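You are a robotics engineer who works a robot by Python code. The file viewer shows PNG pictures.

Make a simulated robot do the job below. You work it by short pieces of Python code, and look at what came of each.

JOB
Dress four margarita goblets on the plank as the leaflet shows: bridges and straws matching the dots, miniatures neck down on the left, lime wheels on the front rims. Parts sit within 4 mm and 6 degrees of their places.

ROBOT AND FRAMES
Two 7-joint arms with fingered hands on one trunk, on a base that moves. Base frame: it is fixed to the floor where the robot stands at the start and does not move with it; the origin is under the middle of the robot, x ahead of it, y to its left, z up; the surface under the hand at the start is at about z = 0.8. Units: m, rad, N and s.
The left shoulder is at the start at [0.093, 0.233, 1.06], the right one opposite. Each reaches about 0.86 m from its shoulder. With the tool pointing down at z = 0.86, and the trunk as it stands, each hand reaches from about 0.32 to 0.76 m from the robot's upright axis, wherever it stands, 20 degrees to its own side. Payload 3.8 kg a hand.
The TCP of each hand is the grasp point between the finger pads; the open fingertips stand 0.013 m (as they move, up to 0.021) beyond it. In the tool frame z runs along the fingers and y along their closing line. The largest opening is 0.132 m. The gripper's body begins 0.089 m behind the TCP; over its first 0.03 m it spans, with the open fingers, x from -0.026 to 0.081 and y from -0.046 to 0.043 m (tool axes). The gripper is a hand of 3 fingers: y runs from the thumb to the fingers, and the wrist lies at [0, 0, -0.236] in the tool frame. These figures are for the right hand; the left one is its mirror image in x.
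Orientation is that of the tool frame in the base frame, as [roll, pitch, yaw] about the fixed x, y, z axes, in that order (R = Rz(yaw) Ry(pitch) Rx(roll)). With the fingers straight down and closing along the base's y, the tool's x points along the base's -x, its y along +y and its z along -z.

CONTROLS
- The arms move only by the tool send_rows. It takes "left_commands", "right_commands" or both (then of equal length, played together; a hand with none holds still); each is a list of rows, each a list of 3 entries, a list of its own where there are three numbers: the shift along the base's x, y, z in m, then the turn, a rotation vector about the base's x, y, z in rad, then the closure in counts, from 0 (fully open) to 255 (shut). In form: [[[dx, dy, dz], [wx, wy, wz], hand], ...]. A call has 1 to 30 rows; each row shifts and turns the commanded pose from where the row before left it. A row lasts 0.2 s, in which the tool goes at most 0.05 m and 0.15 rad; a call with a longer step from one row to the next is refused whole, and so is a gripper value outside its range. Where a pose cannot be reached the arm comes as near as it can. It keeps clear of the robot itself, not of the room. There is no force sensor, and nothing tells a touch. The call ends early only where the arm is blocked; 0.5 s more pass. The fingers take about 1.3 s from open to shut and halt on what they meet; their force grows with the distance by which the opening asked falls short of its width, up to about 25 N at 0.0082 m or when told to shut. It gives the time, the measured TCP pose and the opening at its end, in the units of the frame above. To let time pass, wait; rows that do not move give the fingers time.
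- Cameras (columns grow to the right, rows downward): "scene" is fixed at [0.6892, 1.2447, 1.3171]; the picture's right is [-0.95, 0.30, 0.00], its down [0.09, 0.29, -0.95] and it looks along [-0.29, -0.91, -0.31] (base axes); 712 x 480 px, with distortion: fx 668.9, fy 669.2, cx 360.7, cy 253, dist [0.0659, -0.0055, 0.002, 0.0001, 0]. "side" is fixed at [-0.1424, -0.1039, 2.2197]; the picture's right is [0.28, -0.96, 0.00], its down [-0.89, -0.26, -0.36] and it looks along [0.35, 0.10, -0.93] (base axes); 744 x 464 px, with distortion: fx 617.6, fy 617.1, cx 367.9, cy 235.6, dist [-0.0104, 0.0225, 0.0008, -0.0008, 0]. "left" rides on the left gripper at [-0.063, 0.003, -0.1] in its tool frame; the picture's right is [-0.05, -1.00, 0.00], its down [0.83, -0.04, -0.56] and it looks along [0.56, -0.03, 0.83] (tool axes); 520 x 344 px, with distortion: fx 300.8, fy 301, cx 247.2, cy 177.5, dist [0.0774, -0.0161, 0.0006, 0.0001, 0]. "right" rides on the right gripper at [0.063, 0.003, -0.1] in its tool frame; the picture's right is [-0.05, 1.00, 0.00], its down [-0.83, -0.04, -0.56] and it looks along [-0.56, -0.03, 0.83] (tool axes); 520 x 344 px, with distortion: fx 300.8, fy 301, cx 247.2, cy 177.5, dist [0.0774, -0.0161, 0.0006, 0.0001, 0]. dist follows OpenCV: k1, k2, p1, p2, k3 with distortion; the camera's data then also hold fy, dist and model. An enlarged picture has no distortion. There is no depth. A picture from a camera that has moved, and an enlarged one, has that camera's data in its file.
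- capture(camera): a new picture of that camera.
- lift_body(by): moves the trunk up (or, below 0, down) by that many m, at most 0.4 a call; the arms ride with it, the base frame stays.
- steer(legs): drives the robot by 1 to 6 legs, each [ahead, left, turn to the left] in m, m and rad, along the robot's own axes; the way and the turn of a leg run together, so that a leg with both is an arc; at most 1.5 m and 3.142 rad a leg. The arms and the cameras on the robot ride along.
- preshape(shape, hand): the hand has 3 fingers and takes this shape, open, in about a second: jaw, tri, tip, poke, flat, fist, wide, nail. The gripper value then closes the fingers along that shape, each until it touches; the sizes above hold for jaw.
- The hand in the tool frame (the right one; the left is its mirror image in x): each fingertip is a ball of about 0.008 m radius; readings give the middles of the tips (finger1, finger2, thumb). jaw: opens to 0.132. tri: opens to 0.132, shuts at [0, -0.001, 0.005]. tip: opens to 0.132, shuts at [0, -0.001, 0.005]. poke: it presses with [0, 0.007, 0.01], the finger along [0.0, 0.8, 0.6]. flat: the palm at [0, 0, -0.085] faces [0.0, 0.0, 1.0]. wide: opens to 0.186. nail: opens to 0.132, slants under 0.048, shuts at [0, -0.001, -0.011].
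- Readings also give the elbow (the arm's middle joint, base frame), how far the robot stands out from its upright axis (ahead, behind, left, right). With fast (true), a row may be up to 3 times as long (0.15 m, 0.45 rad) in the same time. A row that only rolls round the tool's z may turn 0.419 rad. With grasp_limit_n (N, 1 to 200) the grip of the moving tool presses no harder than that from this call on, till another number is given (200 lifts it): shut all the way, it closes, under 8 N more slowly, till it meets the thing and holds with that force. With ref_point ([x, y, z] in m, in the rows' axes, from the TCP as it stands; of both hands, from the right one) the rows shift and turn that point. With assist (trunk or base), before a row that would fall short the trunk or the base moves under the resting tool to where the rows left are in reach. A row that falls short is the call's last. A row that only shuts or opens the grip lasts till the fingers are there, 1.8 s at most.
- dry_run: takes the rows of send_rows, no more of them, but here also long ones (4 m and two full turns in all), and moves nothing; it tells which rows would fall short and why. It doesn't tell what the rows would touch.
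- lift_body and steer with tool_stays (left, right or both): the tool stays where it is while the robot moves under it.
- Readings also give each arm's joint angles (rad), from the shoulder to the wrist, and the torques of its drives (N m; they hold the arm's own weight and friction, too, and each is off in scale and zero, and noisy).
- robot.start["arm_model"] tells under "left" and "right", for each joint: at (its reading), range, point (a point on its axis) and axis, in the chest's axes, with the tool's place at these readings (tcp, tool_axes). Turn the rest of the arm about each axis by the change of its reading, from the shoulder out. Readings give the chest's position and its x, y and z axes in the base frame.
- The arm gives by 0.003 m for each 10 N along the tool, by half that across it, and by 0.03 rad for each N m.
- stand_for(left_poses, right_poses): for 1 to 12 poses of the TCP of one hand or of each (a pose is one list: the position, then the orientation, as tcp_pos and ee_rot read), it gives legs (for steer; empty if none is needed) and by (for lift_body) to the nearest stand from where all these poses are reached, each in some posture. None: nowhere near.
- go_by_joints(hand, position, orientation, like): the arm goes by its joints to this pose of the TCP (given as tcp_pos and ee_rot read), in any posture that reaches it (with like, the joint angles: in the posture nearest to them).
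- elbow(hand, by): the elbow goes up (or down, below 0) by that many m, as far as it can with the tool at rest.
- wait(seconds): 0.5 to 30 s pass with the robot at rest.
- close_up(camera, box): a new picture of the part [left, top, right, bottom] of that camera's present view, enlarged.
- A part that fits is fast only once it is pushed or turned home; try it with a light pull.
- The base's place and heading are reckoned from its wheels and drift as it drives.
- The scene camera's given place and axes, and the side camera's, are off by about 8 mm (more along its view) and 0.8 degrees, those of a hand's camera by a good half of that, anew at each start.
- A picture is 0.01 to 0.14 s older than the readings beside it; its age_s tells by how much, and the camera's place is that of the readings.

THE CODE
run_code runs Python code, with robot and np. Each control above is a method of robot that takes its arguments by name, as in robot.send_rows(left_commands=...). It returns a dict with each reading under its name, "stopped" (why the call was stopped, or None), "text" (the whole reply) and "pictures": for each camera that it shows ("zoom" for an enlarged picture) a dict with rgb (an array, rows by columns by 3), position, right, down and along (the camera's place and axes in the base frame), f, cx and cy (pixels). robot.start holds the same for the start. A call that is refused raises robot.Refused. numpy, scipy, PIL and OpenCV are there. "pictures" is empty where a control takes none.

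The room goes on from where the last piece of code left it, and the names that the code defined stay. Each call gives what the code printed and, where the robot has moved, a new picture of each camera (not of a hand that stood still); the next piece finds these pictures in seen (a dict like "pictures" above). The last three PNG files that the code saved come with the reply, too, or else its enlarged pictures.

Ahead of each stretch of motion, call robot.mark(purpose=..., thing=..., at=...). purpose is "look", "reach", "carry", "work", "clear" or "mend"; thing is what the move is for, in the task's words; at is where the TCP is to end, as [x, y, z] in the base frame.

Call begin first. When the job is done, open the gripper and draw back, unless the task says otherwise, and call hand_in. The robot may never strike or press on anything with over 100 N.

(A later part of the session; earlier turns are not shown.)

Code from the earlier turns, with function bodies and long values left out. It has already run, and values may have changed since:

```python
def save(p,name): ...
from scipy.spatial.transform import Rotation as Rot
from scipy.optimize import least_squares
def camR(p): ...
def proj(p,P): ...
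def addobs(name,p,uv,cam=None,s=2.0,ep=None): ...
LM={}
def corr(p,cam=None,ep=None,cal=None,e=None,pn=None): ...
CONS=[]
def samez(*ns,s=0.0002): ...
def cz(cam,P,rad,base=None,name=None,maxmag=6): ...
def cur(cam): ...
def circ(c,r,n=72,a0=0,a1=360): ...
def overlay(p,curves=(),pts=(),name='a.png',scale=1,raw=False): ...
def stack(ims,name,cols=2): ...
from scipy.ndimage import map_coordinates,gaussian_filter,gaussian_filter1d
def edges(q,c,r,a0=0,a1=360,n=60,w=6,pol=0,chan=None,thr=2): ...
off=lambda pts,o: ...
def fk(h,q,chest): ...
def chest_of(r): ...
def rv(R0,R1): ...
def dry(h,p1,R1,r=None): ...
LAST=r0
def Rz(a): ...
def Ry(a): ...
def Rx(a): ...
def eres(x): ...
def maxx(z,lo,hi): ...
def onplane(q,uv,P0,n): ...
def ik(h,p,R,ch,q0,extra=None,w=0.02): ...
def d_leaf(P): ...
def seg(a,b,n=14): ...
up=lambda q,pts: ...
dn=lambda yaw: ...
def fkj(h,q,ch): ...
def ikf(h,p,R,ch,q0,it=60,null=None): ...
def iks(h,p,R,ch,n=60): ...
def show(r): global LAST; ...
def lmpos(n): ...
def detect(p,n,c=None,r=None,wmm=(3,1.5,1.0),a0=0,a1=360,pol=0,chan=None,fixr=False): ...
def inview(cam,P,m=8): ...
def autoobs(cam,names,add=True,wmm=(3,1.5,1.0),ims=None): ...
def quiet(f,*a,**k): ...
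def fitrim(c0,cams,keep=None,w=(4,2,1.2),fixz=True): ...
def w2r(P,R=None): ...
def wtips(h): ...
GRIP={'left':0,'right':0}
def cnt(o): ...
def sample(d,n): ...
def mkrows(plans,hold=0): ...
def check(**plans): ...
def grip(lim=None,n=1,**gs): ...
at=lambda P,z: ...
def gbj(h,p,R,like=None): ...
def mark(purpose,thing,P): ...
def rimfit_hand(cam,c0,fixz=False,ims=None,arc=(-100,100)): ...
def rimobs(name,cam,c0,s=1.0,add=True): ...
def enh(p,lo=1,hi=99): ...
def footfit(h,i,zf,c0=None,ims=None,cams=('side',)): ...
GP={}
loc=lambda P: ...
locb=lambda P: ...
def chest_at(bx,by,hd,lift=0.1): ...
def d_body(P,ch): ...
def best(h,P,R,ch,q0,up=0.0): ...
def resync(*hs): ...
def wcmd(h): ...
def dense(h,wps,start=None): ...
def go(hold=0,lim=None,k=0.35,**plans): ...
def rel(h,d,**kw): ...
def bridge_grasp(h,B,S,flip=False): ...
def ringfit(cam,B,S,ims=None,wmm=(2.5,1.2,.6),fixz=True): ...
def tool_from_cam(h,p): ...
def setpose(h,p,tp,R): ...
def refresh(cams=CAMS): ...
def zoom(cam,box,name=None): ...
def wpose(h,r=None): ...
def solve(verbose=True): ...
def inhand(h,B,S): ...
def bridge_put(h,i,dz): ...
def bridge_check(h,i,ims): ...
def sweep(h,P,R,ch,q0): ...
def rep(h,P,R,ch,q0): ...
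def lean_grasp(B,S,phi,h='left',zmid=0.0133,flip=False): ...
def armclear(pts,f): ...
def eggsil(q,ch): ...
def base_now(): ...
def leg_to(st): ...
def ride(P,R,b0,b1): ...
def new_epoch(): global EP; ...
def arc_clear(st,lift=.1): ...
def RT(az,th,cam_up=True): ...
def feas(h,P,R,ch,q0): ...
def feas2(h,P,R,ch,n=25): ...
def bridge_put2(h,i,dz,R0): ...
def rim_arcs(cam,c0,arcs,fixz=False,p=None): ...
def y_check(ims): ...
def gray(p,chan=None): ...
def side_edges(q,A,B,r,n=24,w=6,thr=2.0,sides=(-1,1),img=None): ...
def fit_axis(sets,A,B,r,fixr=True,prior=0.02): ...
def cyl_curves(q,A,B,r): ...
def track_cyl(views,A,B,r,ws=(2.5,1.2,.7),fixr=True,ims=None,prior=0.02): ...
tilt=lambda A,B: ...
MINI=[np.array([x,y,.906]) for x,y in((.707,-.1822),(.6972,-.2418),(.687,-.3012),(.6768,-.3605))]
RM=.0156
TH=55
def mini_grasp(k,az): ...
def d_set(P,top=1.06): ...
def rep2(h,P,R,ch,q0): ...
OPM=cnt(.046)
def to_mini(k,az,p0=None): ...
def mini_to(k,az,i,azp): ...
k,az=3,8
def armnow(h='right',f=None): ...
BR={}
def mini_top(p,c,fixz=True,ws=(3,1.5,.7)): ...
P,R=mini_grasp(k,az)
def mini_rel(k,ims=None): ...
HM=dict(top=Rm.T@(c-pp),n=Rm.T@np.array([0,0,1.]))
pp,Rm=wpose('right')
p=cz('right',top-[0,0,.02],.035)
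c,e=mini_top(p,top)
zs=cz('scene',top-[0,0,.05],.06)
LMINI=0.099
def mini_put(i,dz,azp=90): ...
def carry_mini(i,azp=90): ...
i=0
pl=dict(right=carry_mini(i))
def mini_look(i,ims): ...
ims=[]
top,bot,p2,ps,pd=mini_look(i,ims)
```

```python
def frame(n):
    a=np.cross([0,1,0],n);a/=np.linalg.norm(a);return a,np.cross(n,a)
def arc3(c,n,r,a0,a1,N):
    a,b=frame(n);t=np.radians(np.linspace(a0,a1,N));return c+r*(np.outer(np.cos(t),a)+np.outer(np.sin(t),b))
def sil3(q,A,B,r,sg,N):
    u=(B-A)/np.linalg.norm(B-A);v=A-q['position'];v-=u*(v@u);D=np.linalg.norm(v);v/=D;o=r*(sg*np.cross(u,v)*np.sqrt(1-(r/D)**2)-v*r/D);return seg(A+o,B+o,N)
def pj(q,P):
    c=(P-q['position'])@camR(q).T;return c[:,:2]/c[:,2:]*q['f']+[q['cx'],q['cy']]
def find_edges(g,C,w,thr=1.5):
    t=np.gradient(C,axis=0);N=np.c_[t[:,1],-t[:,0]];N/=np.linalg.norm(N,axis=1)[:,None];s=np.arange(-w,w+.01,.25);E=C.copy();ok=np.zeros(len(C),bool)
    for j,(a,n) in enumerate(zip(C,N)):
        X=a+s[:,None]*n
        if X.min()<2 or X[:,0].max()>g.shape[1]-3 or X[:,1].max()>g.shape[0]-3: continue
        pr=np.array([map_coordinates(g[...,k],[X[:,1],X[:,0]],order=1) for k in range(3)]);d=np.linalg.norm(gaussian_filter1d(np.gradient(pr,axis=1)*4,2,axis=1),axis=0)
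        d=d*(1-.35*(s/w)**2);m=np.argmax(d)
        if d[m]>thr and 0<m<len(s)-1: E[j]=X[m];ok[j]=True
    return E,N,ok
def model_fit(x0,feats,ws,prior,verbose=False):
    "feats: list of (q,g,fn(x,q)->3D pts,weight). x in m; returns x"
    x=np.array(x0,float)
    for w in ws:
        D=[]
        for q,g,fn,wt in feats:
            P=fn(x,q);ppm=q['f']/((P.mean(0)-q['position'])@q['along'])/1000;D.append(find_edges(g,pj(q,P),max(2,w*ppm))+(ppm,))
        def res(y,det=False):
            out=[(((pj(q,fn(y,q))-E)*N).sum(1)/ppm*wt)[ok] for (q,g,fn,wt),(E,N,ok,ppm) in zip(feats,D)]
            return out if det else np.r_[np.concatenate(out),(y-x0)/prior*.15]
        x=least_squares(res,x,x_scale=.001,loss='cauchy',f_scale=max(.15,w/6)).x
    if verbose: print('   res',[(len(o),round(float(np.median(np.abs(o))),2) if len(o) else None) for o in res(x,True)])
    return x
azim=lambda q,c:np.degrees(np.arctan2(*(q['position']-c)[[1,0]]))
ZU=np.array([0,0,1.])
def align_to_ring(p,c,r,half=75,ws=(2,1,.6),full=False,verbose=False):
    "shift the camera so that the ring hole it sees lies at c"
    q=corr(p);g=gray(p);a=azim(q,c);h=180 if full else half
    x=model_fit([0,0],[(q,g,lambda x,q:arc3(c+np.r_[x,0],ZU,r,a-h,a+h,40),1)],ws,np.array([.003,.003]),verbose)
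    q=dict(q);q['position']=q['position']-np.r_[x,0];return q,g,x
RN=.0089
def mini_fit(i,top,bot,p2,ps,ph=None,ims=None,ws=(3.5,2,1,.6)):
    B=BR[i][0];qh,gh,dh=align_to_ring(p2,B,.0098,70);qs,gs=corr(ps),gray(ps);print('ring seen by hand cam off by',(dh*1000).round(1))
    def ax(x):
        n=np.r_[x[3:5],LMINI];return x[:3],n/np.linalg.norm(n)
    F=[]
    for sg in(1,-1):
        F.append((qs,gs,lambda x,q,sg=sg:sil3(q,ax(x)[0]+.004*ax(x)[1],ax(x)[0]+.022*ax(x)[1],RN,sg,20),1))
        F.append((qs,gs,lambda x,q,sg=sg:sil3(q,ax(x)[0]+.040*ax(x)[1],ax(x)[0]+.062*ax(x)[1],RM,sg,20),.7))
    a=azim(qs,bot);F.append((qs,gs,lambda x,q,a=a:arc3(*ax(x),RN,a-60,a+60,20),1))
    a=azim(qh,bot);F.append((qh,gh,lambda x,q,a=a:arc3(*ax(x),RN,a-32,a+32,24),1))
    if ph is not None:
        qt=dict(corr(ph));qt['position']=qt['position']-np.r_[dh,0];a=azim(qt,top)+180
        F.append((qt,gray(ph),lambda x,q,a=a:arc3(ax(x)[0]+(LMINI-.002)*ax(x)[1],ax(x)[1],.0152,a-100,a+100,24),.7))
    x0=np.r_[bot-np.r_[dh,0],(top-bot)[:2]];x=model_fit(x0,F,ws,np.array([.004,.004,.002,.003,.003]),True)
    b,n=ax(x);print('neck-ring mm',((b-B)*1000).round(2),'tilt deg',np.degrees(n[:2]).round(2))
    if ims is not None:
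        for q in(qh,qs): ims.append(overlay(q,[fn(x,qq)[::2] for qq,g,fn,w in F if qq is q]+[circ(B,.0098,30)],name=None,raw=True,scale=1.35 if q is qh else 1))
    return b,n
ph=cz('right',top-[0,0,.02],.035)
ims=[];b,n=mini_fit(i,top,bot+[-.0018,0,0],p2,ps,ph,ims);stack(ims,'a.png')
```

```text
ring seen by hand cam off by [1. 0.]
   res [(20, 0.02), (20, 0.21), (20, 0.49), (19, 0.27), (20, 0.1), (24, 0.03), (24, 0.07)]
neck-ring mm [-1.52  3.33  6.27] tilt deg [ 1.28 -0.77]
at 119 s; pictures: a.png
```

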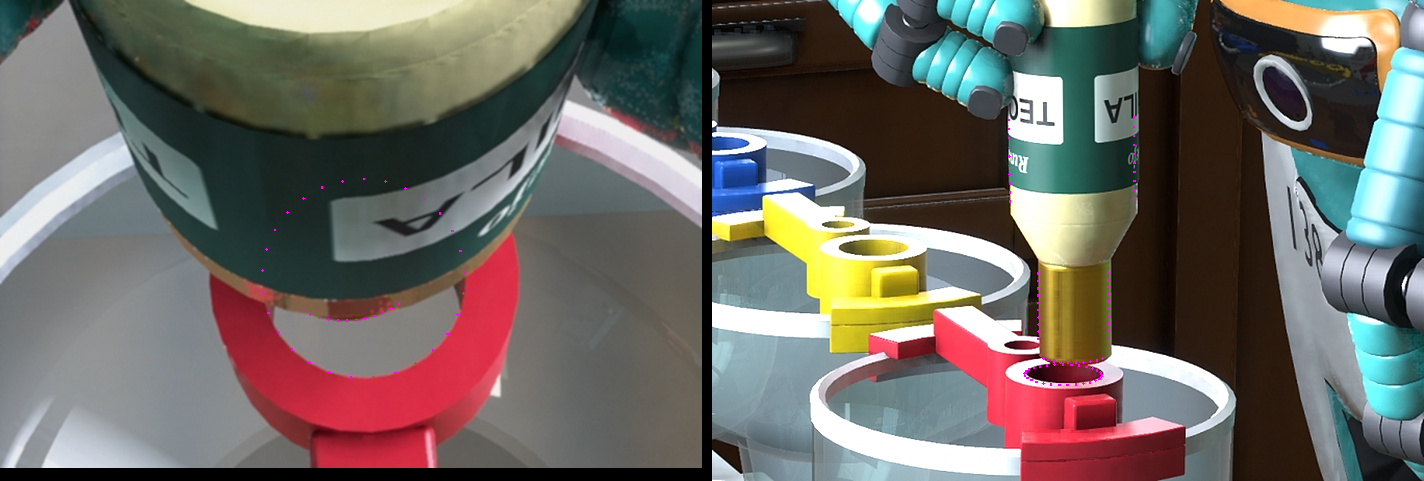

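```python
def correct(h,b,n,target,gain_rot=1.0):
    "waypoint that turns axis n upright about b and moves b to target"
    pp,Rm=wpose(h);pc,Rc=wcmd(h);M=Rot.from_rotvec(np.cross(n,ZU)*gain_rot).as_matrix()
    return dict(p=pc+(target+M@(pp-b)-pp),R=M@Rc)
def set_inhand_mini(b,n,dh=np.zeros(3)):
    pp,Rm=wpose('right');HM['top']=Rm.T@(b+dh+LMINI*n-pp);HM['n']=Rm.T@n
set_inhand_mini(b,n,np.array([.001,0,0]))
go(k=0,right=[dict(v=.003,**correct('right',b,n,BR[i][0]+[0,0,.0025]))])
def mini_measure(i,show_=True):
    refresh();pp,Rm=wpose('right');top=pp+Rm@HM['top'];n=Rm@HM['n'];bot=top-LMINI*n
    ph=cz('right',top-[0,0,.02],.035);p2=cz('right',at(bot,max(bot[2],.992)),.022);ps=cz('scene',bot+[0,0,.03],.06,maxmag=8)
    ims=[];b,n=mini_fit(i,top,bot,p2,ps,ph,ims);stack(ims,'a.png');return b,n
b,n=mini_measure(i)
```

```text
stopped None t 119.8 base [-0.0842, -0.0393, 0.109] chest [-0.0741, -0.0387, 1.1511] 15.7
left [0.2209, 0.3806, 1.0406] [3.137, 0.0, 1.911] open 0.0211 q [1.515, 1.909, -1.016, 2.143, -1.201, 1.587, -2.257] el [-0.0482, 0.5102, 1.26]
right [0.2229, 0.1142, 1.076] [3.106, -0.943, 1.597] open 0.0286 q [1.829, 0.913, -1.208, 2.34, -1.883, 0.705, -0.972] el [0.298, -0.3664, 1.2127]
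  err right [-0.7  0.4  1. ] [-0.1   0.19  0.04] n 2
ring seen by hand cam off by [-1.6  1.4]
   res [(20, 0.25), (20, 0.09), (20, 0.2), (18, 0.17), (20, 0.03), (19, 0.09), (24, 0.31)]
neck-ring mm [-1.18 -0.65  0.03] tilt deg [ 1.3  -0.25]
at 120 s; pictures: scene, right, side, a.png
```

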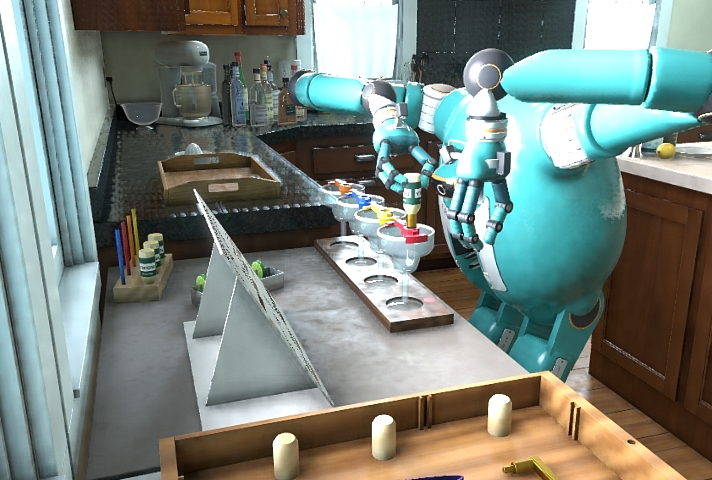

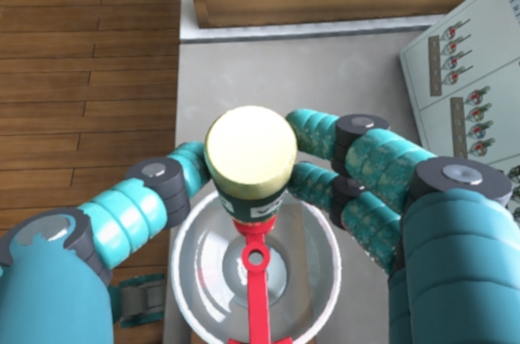

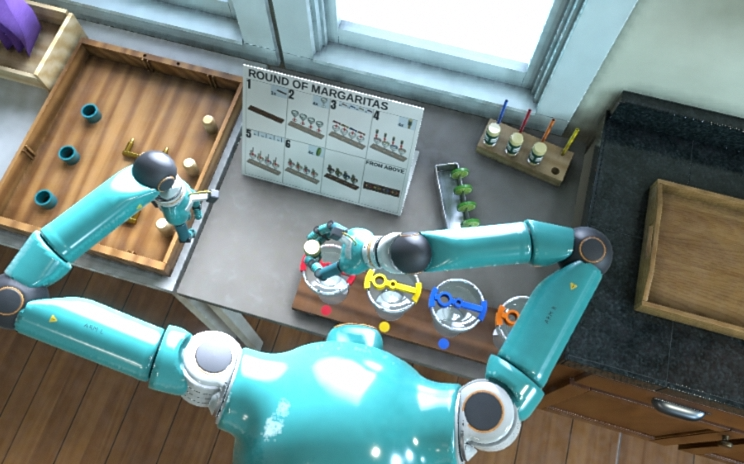

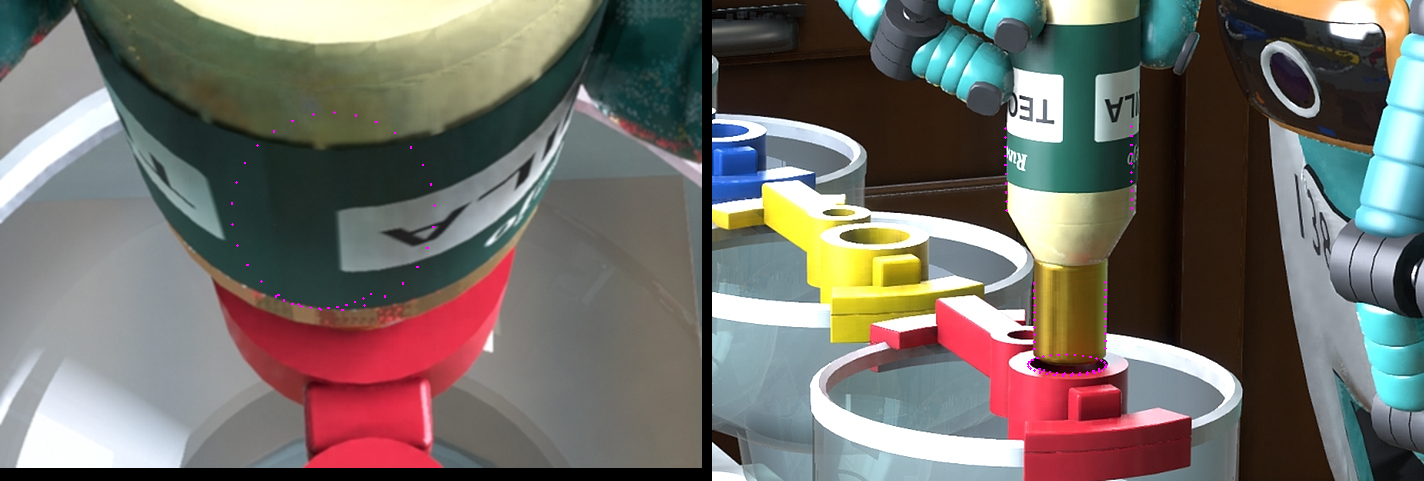

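```python
def mini_fit(i,top,bot,p2,ps,ph,pr,ims=None,ws=(2.5,1.5,.8,.5)):
    B,S=BR[i];_,_,dh=align_to_ring(pr,S,.0047,full=True,ws=(3,1.5,.6));print('ring seen by hand cam off by',(dh*1000).round(1))
    def sh(p):
        q=dict(corr(p));q['position']=q['position']-np.r_[dh,0];return q
    qh,gh,qs,gs,qt=sh(p2),gray(p2),corr(ps),gray(ps),sh(ph)
    def ax(x):
        n=np.r_[x[3:5],LMINI];return x[:3],n/np.linalg.norm(n)
    F=[]
    for sg in(1,-1):
        F.append((qs,gs,lambda x,q,sg=sg:sil3(q,ax(x)[0]+.012*ax(x)[1],ax(x)[0]+.022*ax(x)[1],RN,sg,16),1))
        F.append((qs,gs,lambda x,q,sg=sg:sil3(q,ax(x)[0]+.037*ax(x)[1],ax(x)[0]+.042*ax(x)[1],RM,sg,12),1))
    a=azim(qs,bot)
    F.append((qs,gs,lambda x,q,a=a:arc3(ax(x)[0]+ZLAB*ax(x)[1],ax(x)[1],RM,a-50,a+50,20),1))
    a=azim(qh,bot);F.append((qh,gh,lambda x,q,a=a:arc3(ax(x)[0]+ZLAB*ax(x)[1],ax(x)[1],RM,a-55,a+55,30),1))
    F.append((qh,gh,lambda x,q,a=a:arc3(ax(x)[0]+ZLAB2*ax(x)[1],ax(x)[1],RM,a-40,a+40,20),1))
    F.append((qs,gs,lambda x,q,a=azim(qs,bot):arc3(ax(x)[0]+ZLAB2*ax(x)[1],ax(x)[1],RM,a-10,a+50,14),1))
    a=azim(qt,top)+180;F.append((qt,gray(ph),lambda x,q,a=a:arc3(ax(x)[0]+(LMINI-.002)*ax(x)[1],ax(x)[1],.0152,a-100,a+100,24),.5))
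    x0=np.r_[bot-np.r_[dh,0],(top-bot)[:2]];x=model_fit(x0,F,ws,np.array([.004,.004,.002,.003,.003]),True)
    b,n=ax(x);print('neck-ring mm',((b-B)*1000).round(2),'tilt deg',np.degrees(n[:2]).round(2))
    if ims is not None:
        for q in(qh,qs): ims.append(overlay(q,[fn(x,qq)[::2] for qq,g,fn,w in F if qq is q]+[circ(B,.015,30),arc3(b,n,RN,0,360,30)],name=None,raw=True,scale=1.35 if q is qh else 1))
    return b,n,np.r_[dh,0]
q=corr(ps);b0=BR[0][0]+[-.0015,.0033,.0063];u=(q['position']-b0);u[2]=0;u/=np.linalg.norm(u)
print('label heights',onplane(q,[(363,194),(363,26)],b0+u*RM,u)[:,2]-b0[2],'neck end',onplane(q,[(363,363)],b0+u*RN,u)[2]-b0[2],'neck top',onplane(q,[(363,267)],b0+u*RN,u)[2]-b0[2])
ZLAB,ZLAB2=onplane(q,[(363,194),(363,26)],b0+u*RM,u)[:,2]-onplane(q,[(363,363)],b0+u*RN,u)[2]
def mini_measure(i):
    refresh();pp,Rm=wpose('right');top=pp+Rm@HM['top'];n=Rm@HM['n'];bot=top-LMINI*n
    ph=cz('right',top-[0,0,.02],.035);p2=cz('right',bot+[0,-.008,.05],.021);pr=cz('right',BR[i][1],.02);ps=cz('scene',bot+[0,0,.04],.06,maxmag=8)
    ims=[];b,n,dh=mini_fit(i,top,bot,p2,ps,ph,pr,ims);stack(ims,'a.png');return b,n,dh
b,n,dh=mini_measure(i)
```

```text
label heights [0.0452 0.0875] neck end -9.688844753608095e-05 neck top 0.02484611310037521
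ring seen by hand cam off by [ 0.9 -0.3]
   res [(16, 0.42), (12, 0.43), (16, 0.04), (12, 0.21), (20, 0.02), (13, 0.2), (20, 0.04), (14, 0.36), (21, 0.18)]
neck-ring mm [-0.46  0.76  2.  ] tilt deg [-0.5  -2.05]
at 120 s; pictures: a.png
```

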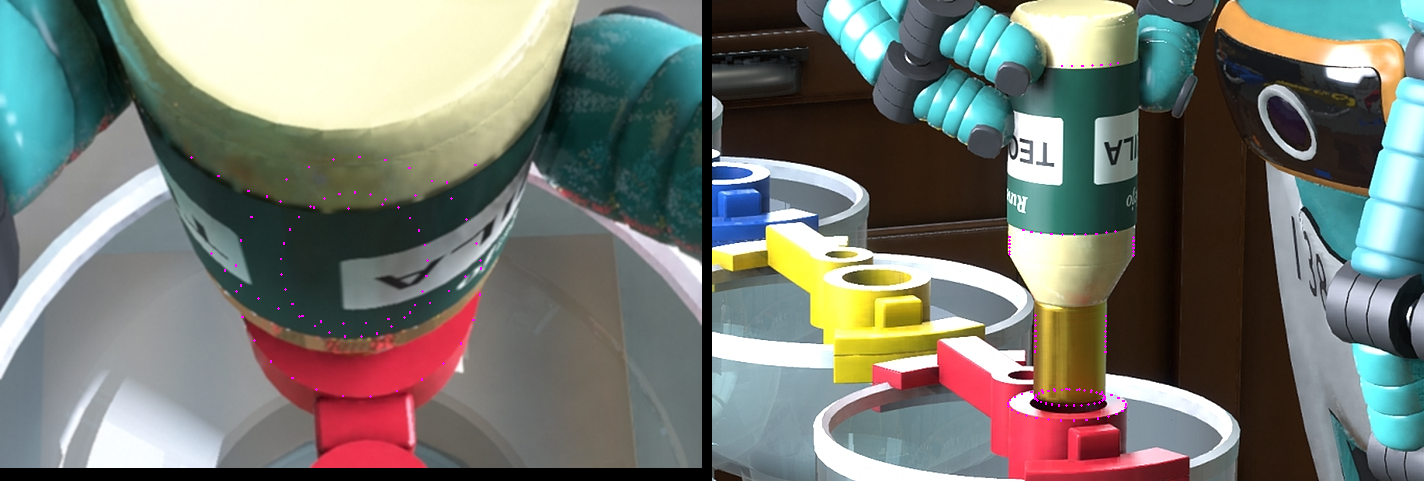

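```python
pp,Rm=wpose('right');pz=cz('scene',b+[0,0,.05],.056,maxmag=9);q=corr(pz);g=gray(pz)
for nm,a0,a1,r0_ in(('neck',.008,.022,.009),('body',.0405,.044,.016),('label',.047,.053,.016)):
    F=[(q,g,lambda x,q,sg=sg:sil3(q,b+a0*n+[x[0],0,0],b+a1*n+[x[0],0,0],x[1],sg,12),1) for sg in(1,-1)]
    print(nm,model_fit([0,r0_],F,(1.2,.6),np.array([.003,.003]),True)*1000)
overlay(pz,[arc3(b+z*n,n,r_,0,360,40) for z,r_ in((0,.009),(.025,.009),(.039,.016),(.0453,.016),(.0876,.016),(.097,.016),(.1,.0145))],name='a.png',scale=1.5)
save(cz('right',b+[0,-.012,.04],.012,maxmag=10),'b.png')
```

```text
res [(12, 0.02), (12, 0.01)]
neck [0.2423 9.1883]
   res [(12, 0.01), (12, 0.03)]
body [ 0.0913 15.9283]
   res [(12, 0.02), (12, 0.0)]
label [ 0.0375 16.3427]
at 120 s; pictures: a.png, b.png
```

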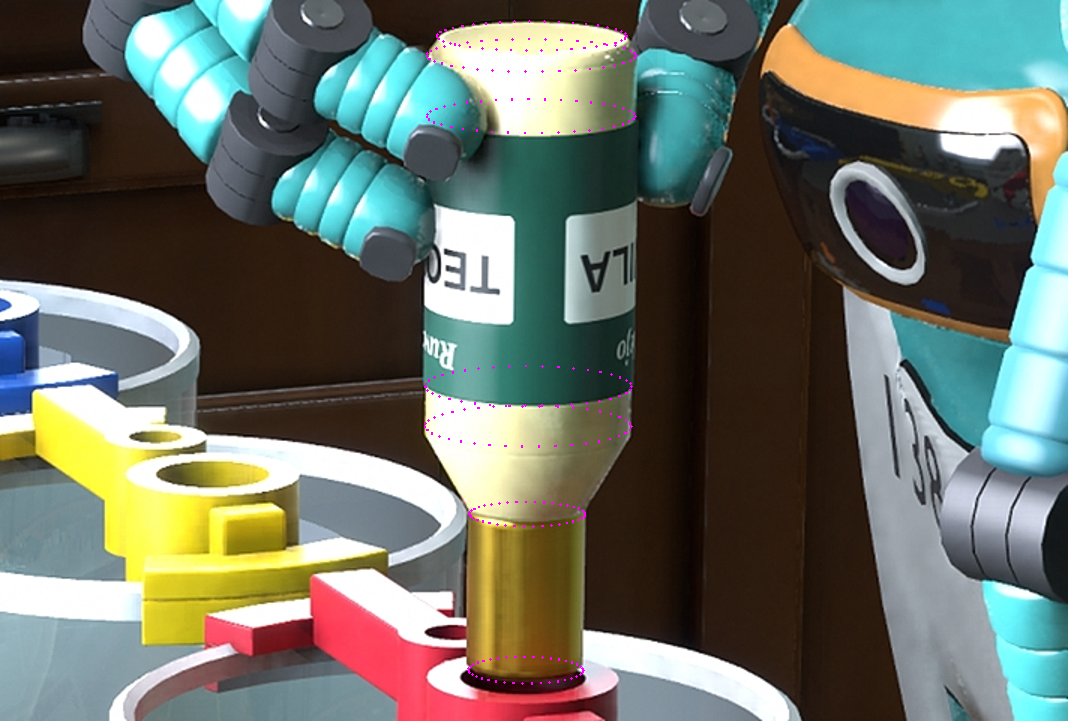

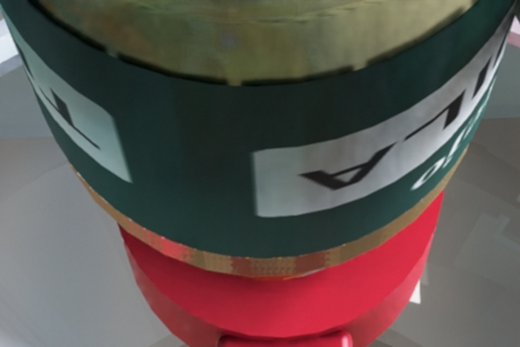

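```python
import inspect
RN=.0091;RM=.0162
def mini_fit(i,top,bot,p2,ps,ph,pr,ims=None,ws=(2.5,1.5,.8,.5),RL=.0163,RB=.0159):
    B,S=BR[i];_,_,dh=align_to_ring(pr,S,.0047,full=True,ws=(3,1.5,.6));print('ring seen by hand cam off by',(dh*1000).round(1))
    def sh(p):
        q=dict(corr(p));q['position']=q['position']-np.r_[dh,0];return q
    qh,gh,qs,gs,qt=sh(p2),gray(p2),corr(ps),gray(ps),sh(ph)
    def ax(x):
        n=np.r_[x[3:5],LMINI];return x[:3],n/np.linalg.norm(n)
    F=[]
    for sg in(1,-1):
        F.append((qs,gs,lambda x,q,sg=sg:sil3(q,ax(x)[0]+.008*ax(x)[1],ax(x)[0]+.022*ax(x)[1],RN,sg,16),1))
        F.append((qs,gs,lambda x,q,sg=sg:sil3(q,ax(x)[0]+.048*ax(x)[1],ax(x)[0]+.07*ax(x)[1],RL,sg,16),1))
    a=azim(qs,bot)
    F.append((qs,gs,lambda x,q,a=a:arc3(ax(x)[0]+ZLAB*ax(x)[1],ax(x)[1],RL,a-50,a+50,20),1))
    a=azim(qh,bot);F.append((qh,gh,lambda x,q,a=a:arc3(ax(x)[0]+ZLAB*ax(x)[1],ax(x)[1],RL,a-55,a+55,30),1))
    F.append((qh,gh,lambda x,q,a=a:arc3(ax(x)[0]+ZLAB2*ax(x)[1],ax(x)[1],RL,a-40,a+40,20),1))
    F.append((qs,gs,lambda x,q,a=azim(qs,bot):arc3(ax(x)[0]+ZLAB2*ax(x)[1],ax(x)[1],RL,a-10,a+50,14),1))
    a=azim(qt,top)+180;F.append((qt,gray(ph),lambda x,q,a=a:arc3(ax(x)[0]+(LMINI-.002)*ax(x)[1],ax(x)[1],.0155,a-100,a+100,24),.5))
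    x0=np.r_[bot-np.r_[dh,0],(top-bot)[:2]];x=model_fit(x0,F,ws,np.array([.004,.004,.002,.003,.003]),True)
    b,n=ax(x);print('neck-ring mm',((b-B)*1000).round(2),'tilt deg',np.degrees(n[:2]).round(2))
    if ims is not None:
        for q in(qh,qs,qt): ims.append(overlay(q,[fn(x,qq)[::2] for qq,g,fn,w in F if qq is q]+[circ(B,.015,30),arc3(b,n,RN,0,360,30)],name=None,raw=True,scale=1.35 if q is not qs else 1))
    return b,n,np.r_[dh,0]
b,n,dh=mini_measure(0)
pp,Rm=wpose('right');print(pp,wcmd('right')[0]); print((pp+Rm@HM['top']-LMINI*Rm@HM['n']-BR[0][0])*1000, np.degrees(Rm@HM['n'])[:2])
```

```text
ring seen by hand cam off by [ 0.9 -0.3]
   res [(16, 0.07), (16, 0.05), (16, 0.06), (16, 0.07), (20, 0.07), (30, 0.05), (20, 0.05), (14, 0.19), (23, 0.1)]
neck-ring mm [-1.15 -1.56  2.38] tilt deg [ 0.03 -0.2 ]
[0.2255 0.1141 1.0755] [0.2263 0.1144 1.075 ]
[ 0.0509 -2.0217  2.5208] [0.1655 0.1683]
at 120 s; pictures: a.png
```

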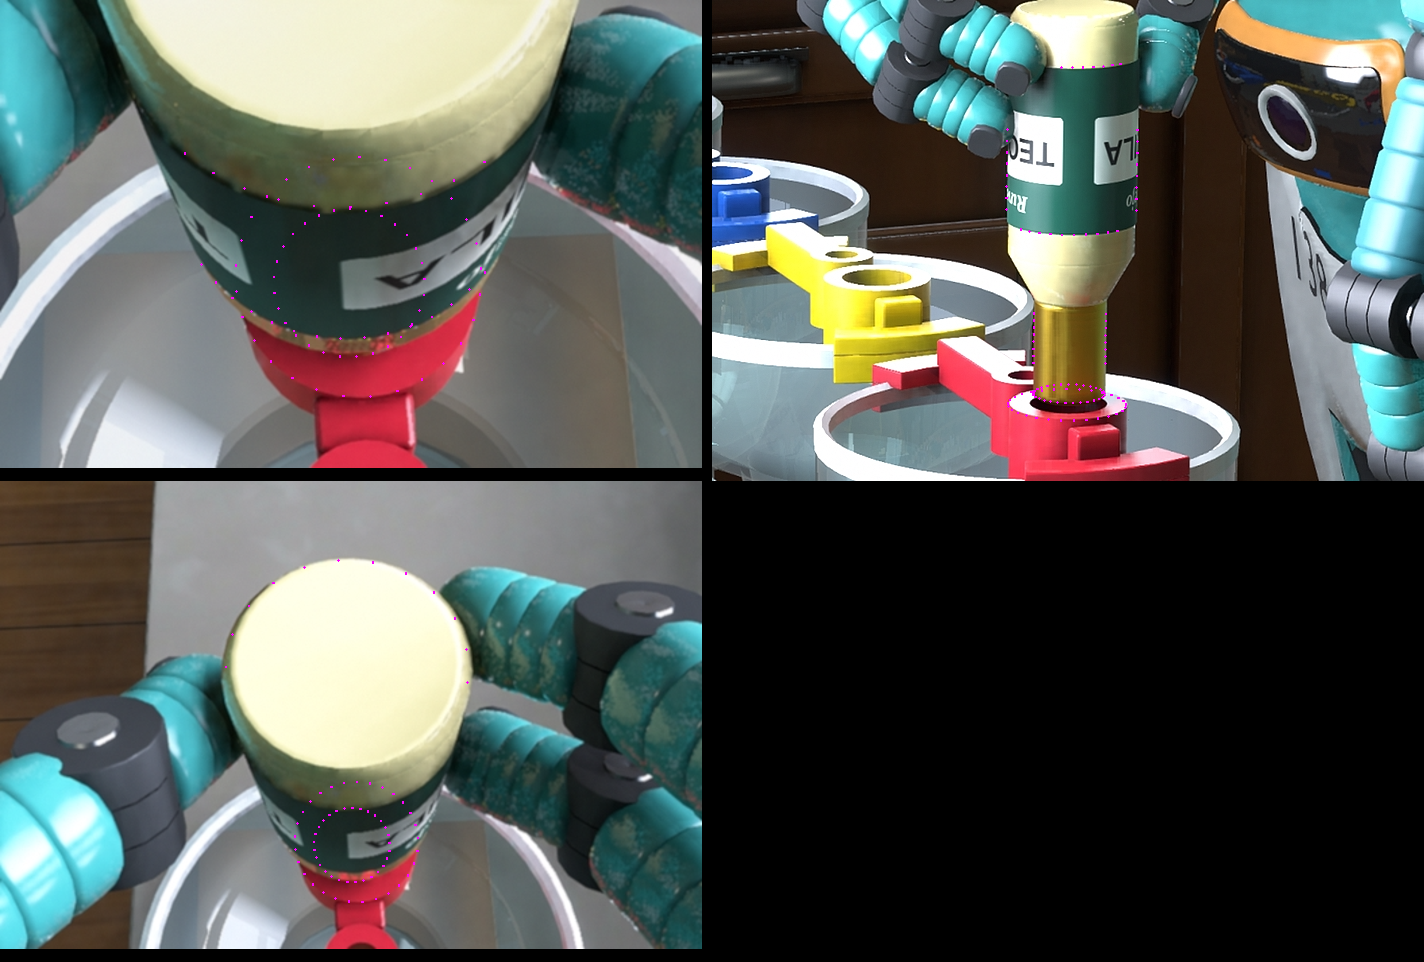

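```python
set_inhand_mini(b,n,dh)
mark('carry','miniature into the big ring of the red bridge',wcmd('right')[0]+[.001,.0015,-.028])
go(k=0,right=[rel('right',[.0010,.0013,-.0008],v=.002)])
b,n,dh=mini_measure(0)
```

```text
stopped None t 120.3 base [-0.0842, -0.0393, 0.109] chest [-0.074, -0.0387, 1.1511] 15.7
left [0.2209, 0.3806, 1.0405] [3.137, 0.0, 1.911] open 0.0211 q [1.515, 1.909, -1.016, 2.143, -1.201, 1.587, -2.257] el [-0.0482, 0.5102, 1.26]
right [0.2247, 0.1147, 1.0748] [3.106, -0.943, 1.597] open 0.0286 q [1.827, 0.909, -1.21, 2.334, -1.885, 0.703, -0.979] el [0.3016, -0.3637, 1.2123]
  err right [ 0.1 -0.4  0.6] [-0.1   0.19  0.04] n 1
ring seen by hand cam off by [ 0.2 -0.2]
   res [(16, 0.05), (16, 0.06), (16, 0.05), (16, 0.07), (20, 0.07), (30, 0.05), (20, 0.05), (14, 0.24), (24, 0.15)]
neck-ring mm [ 0.8  -0.5   1.13] tilt deg [ 0.06 -0.18]
at 120 s; pictures: scene, side, a.png
```

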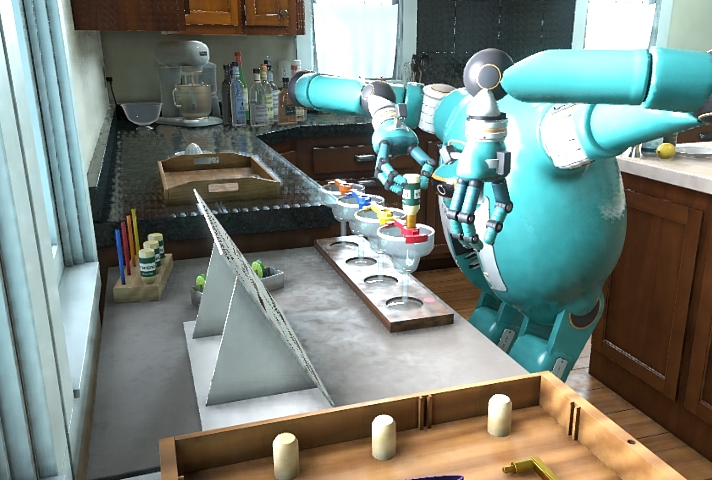

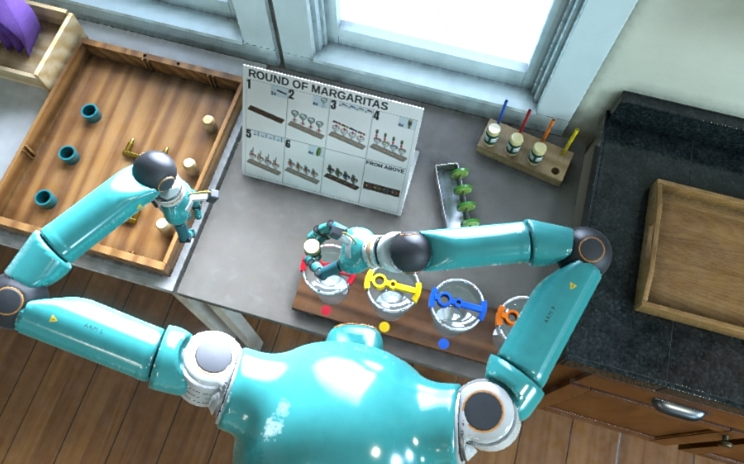

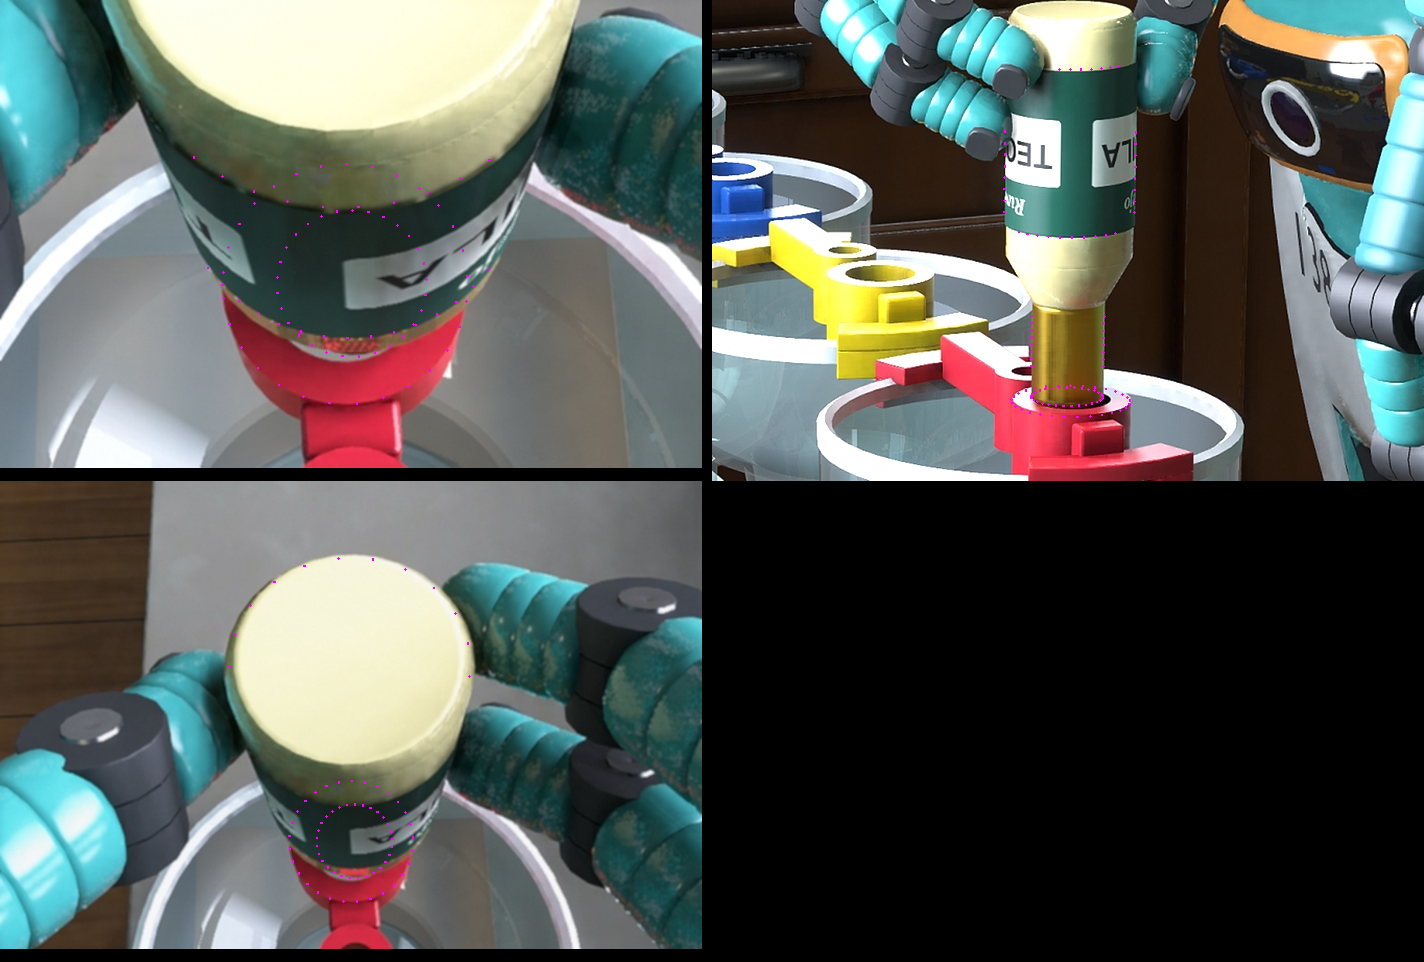

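```python
set_inhand_mini(b,n,dh)
go(k=0,right=[rel('right',[-.0004,.0004,-.005],v=.003)])
b,n,dh=mini_measure(0)
pp,Rm=wpose('right');print(pp,wcmd('right')[0]); print((pp+Rm@HM['top']-LMINI*Rm@HM['n']-BR[0][0])*1000, np.degrees(Rm@HM['n'])[:2])
```

```text
stopped None t 121.2 base [-0.0842, -0.0393, 0.109] chest [-0.074, -0.0387, 1.1511] 15.7
left [0.2209, 0.3806, 1.0406] [3.137, 0.0, 1.911] open 0.0211 q [1.515, 1.909, -1.016, 2.143, -1.201, 1.587, -2.257] el [-0.0482, 0.5102, 1.26]
right [0.2243, 0.1158, 1.0692] [3.108, -0.944, 1.596] open 0.0286 q [1.817, 0.902, -1.215, 2.332, -1.901, 0.702, -0.974] el [0.2997, -0.3652, 1.2108]
  err right [ 0.1  0.3 -0. ] [-0.05  0.26  0.08] n 2
ring seen by hand cam off by [1.5 0. ]
   res [(16, 0.01), (16, 0.09), (16, 0.06), (16, 0.03), (20, 0.06), (29, 0.07), (20, 0.07), (14, 0.19), (23, 0.05)]
neck-ring mm [ 0.59  0.07 -3.27] tilt deg [ 0.02 -0.14]
[0.2276 0.1162 1.0697] [0.2269 0.1161 1.0692]
[ 1.7468  0.4048 -4.0862] [ 0.1055 -0.1894]
at 121 s; pictures: scene, right, side, a.png
```

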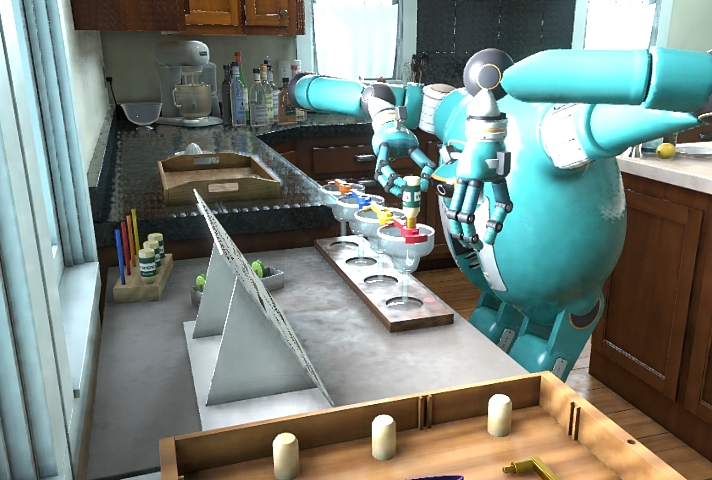

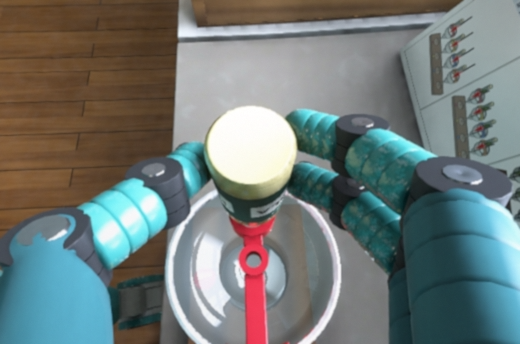

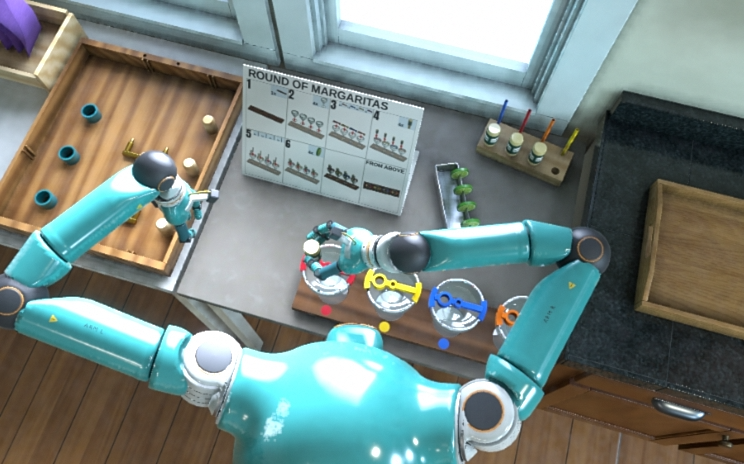

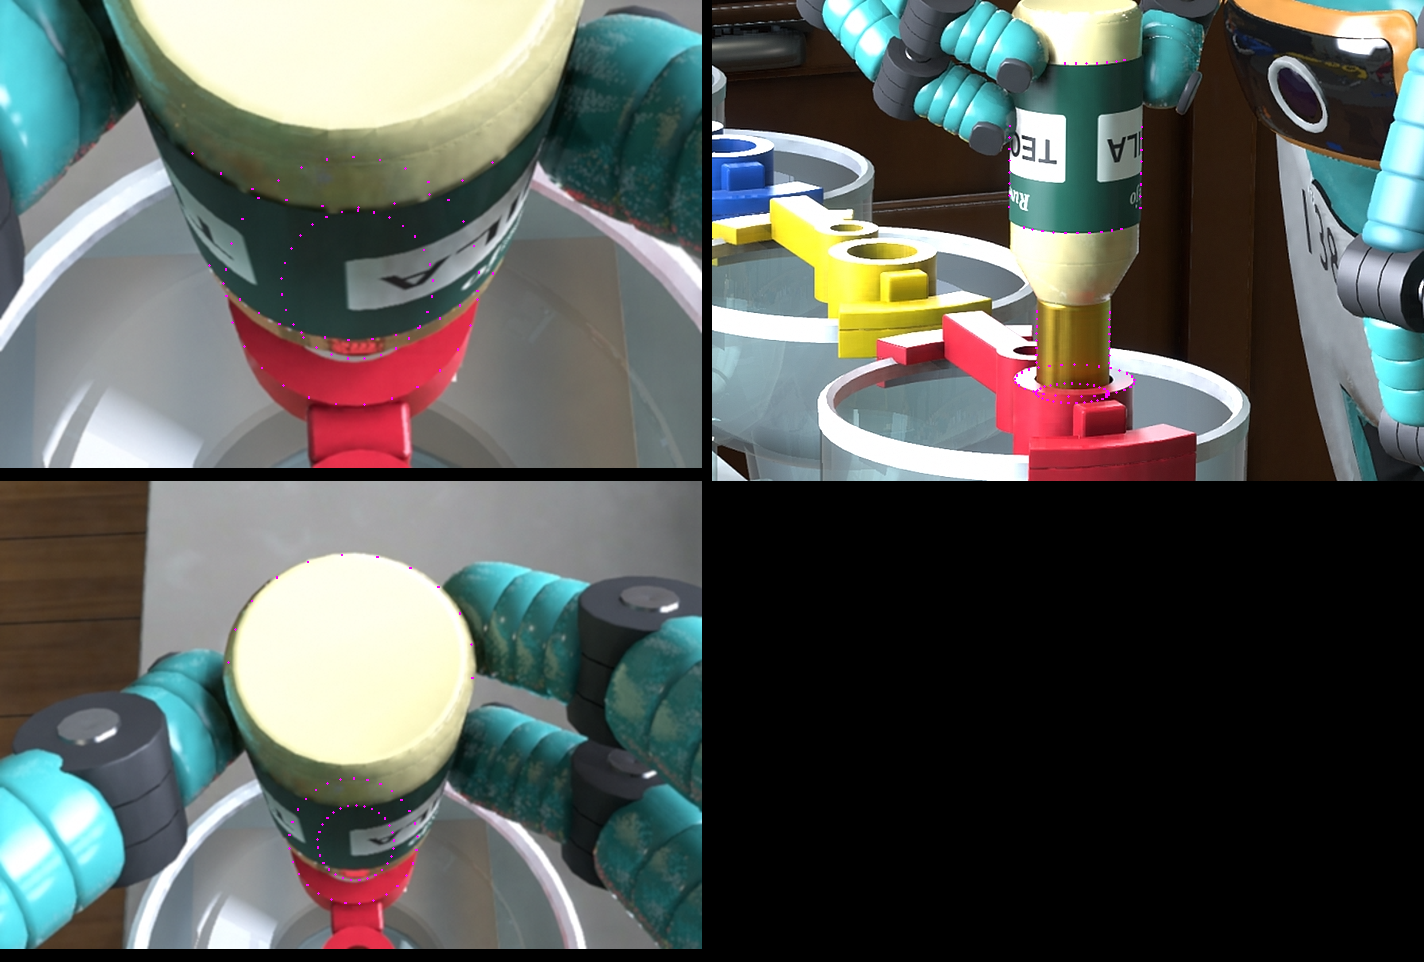

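```python
go(k=0,right=[rel('right',[-.0005,0,-.020],v=.007,b=0),rel('right',[-.0005,0,-.0238],v=.003)])
refresh();pp,Rm=wpose('right');print((pp+Rm@HM['top']-LMINI*Rm@HM['n']-BR[0][0])*1000, np.degrees(Rm@HM['n'])[:2])
def mini_scene(i,b0=None,cams=('scene',),ims=None,RL=.0163):
    "seated miniature against the fixed scene camera: lateral offsets and height of the label"
    B=BR[i][0];b0=B-[0,0,.026] if b0 is None else b0
    ps=cz('scene',b0+[0,0,.055],.06,maxmag=8);qs,gs=corr(ps),gray(ps)
    def ax(x):
        n=np.r_[x[3:5],LMINI];return x[:3],n/np.linalg.norm(n)
    F=[(qs,gs,lambda x,q,sg=sg:sil3(q,ax(x)[0]+.048*ax(x)[1],ax(x)[0]+.085*ax(x)[1],RL,sg,24),1) for sg in(1,-1)]
    a=azim(qs,b0)
    F+=[(qs,gs,lambda x,q,z=z:arc3(ax(x)[0]+z*ax(x)[1],ax(x)[1],RL,a-50,a+50,20),1) for z in(ZLAB,ZLAB2)]
    x=model_fit(np.r_[b0,0,0],F,(2.5,1.5,.8,.5),np.array([.001,.001,.004,.003,.003]),True);b,n=ax(x)
    print('neck end - ring',((b-B)*1000).round(2),'tilt',np.degrees(n[:2]).round(2))
    if ims is not None: ims.append(overlay(qs,[fn(x,qs)[::2] for qq,g,fn,w in F]+[circ(B,.015,30)],name=None,raw=True,scale=1))
    return b,n
ims=[];mini_scene(0,ims=ims);stack(ims,'a.png')
```

```text
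stopped None t 122.5 base [-0.0842, -0.0393, 0.109] chest [-0.0746, -0.0386, 1.152] 15.5
left [0.2208, 0.3805, 1.0407] [3.137, 0.0, 1.911] open 0.0211 q [1.513, 1.908, -1.018, 2.142, -1.203, 1.585, -2.257] el [-0.0491, 0.5102, 1.2665]
right [0.2222, 0.1153, 1.0457] [3.103, -0.946, 1.599] open 0.0287 q [1.763, 0.887, -1.25, 2.346, -2.007, 0.693, -0.942] el [0.3035, -0.3637, 1.1953]
  err right [-1.5 -0.2  0.3] [0.07 0.09 0.02] n 5
[ -0.1745   0.273  -28.1004] [-0.0372 -0.3499]
   res [(20, 0.12), (24, 0.06), (20, 0.06), (20, 0.01)]
neck end - ring [  0.1   -0.14 -25.35] tilt [-0.01  1.2 ]
at 123 s; pictures: scene, right, side, a.png
```

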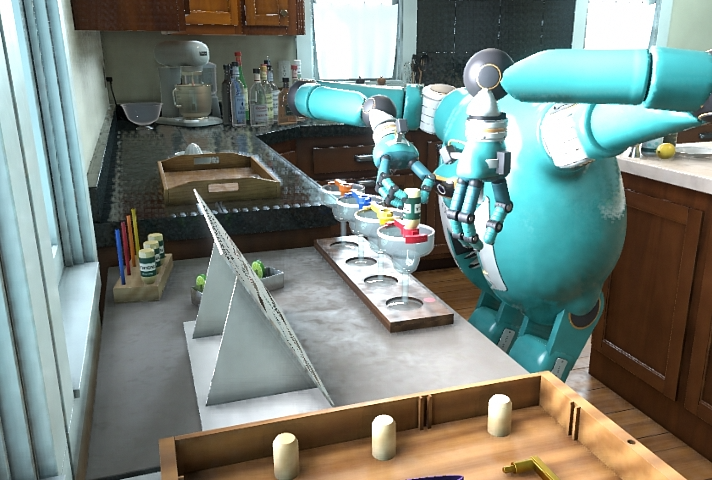

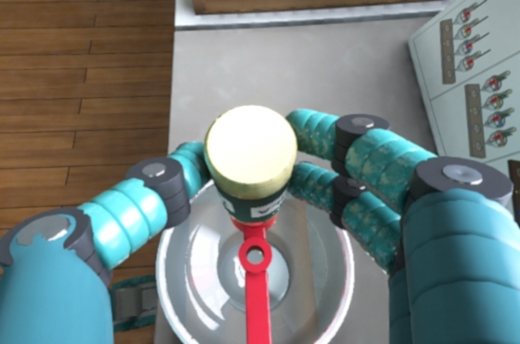

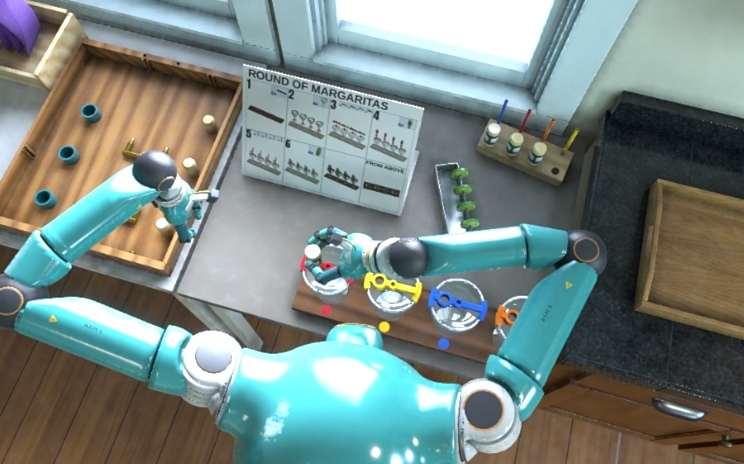

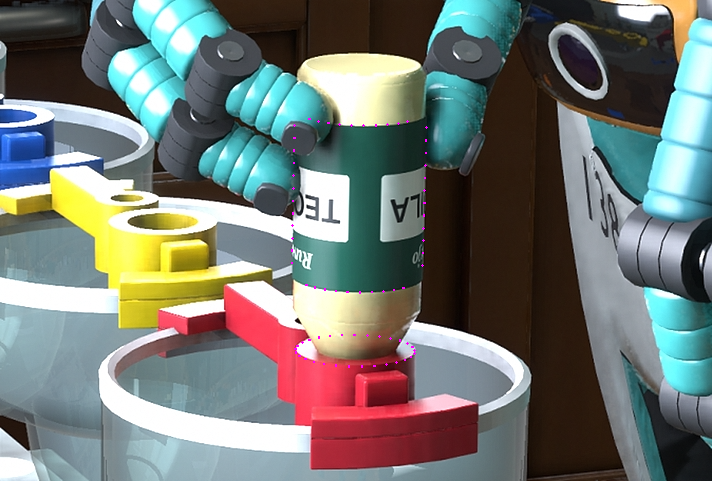

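```python
def back_for_mini(i,k,az=10):
    p0,R0=wcmd('right');w=to_mini(k,az)
    return [dict(p=p0+[0,-.008,.05],b=.02,v=.025),dict(p=[.40,(p0[1]+w[0]['p'][1])/2+(.05 if i==0 else .02),1.10],R=RT(55,TH),b=.08)]+w[:2]
GRIP0=GRIP['right'];GRIP['right']=OPM
print(OPM,cnt(.046));check(right=back_for_mini(0,2));GRIP['right']=GRIP0
```

```text
166 166
22 rows: every row is in reach
at 123 s; pictures: scene, side
```

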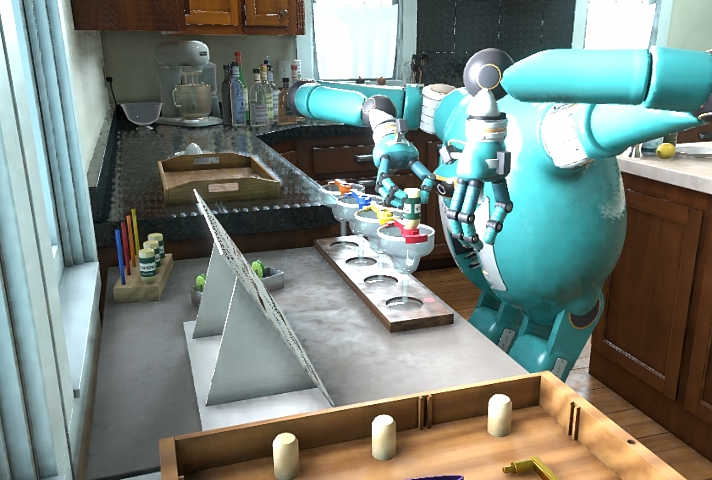

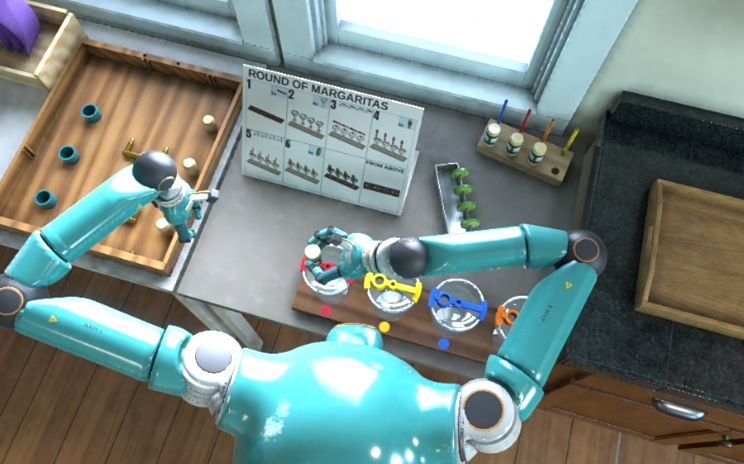

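```python
mark('clear','miniature on the red bridge',wcmd('right')[0]+[0,-.008,.05])
grip(right=OPM)
refresh();ims=[];mini_scene(0,ims=ims)
p=cz('right',BR[0][0]+[0,0,.06],.04);ims.append(overlay(p,[circ(BR[0][0]+[0,0,.071],.0155,36),circ(BR[0][1],.0047,20)],name=None));stack(ims,'a.png')
```

```text
stopped None t 123.7 base [-0.0842, -0.0393, 0.109] chest [-0.0744, -0.0385, 1.152] 15.6
left [0.2209, 0.3806, 1.0406] [3.137, 0.0, 1.911] open 0.0211 q [1.513, 1.908, -1.018, 2.142, -1.203, 1.585, -2.257] el [-0.0491, 0.5102, 1.2665]
right [0.2241, 0.1158, 1.0432] [3.106, -0.943, 1.597] open 0.0463 q [1.763, 0.885, -1.251, 2.346, -2.007, 0.695, -0.942] el [0.3069, -0.3642, 1.1917]
right [[0.0116, 0.0304, 0.0046], [-0.0125, 0.031, 0.005], [0.0003, -0.0319, 0.0037]]
   res [(24, 0.06), (24, 0.0), (20, 0.06), (20, 0.05)]
neck end - ring [  0.19  -0.41 -25.24] tilt [-0.13  1.3 ]
at 124 s; pictures: scene, right, side, a.png
```

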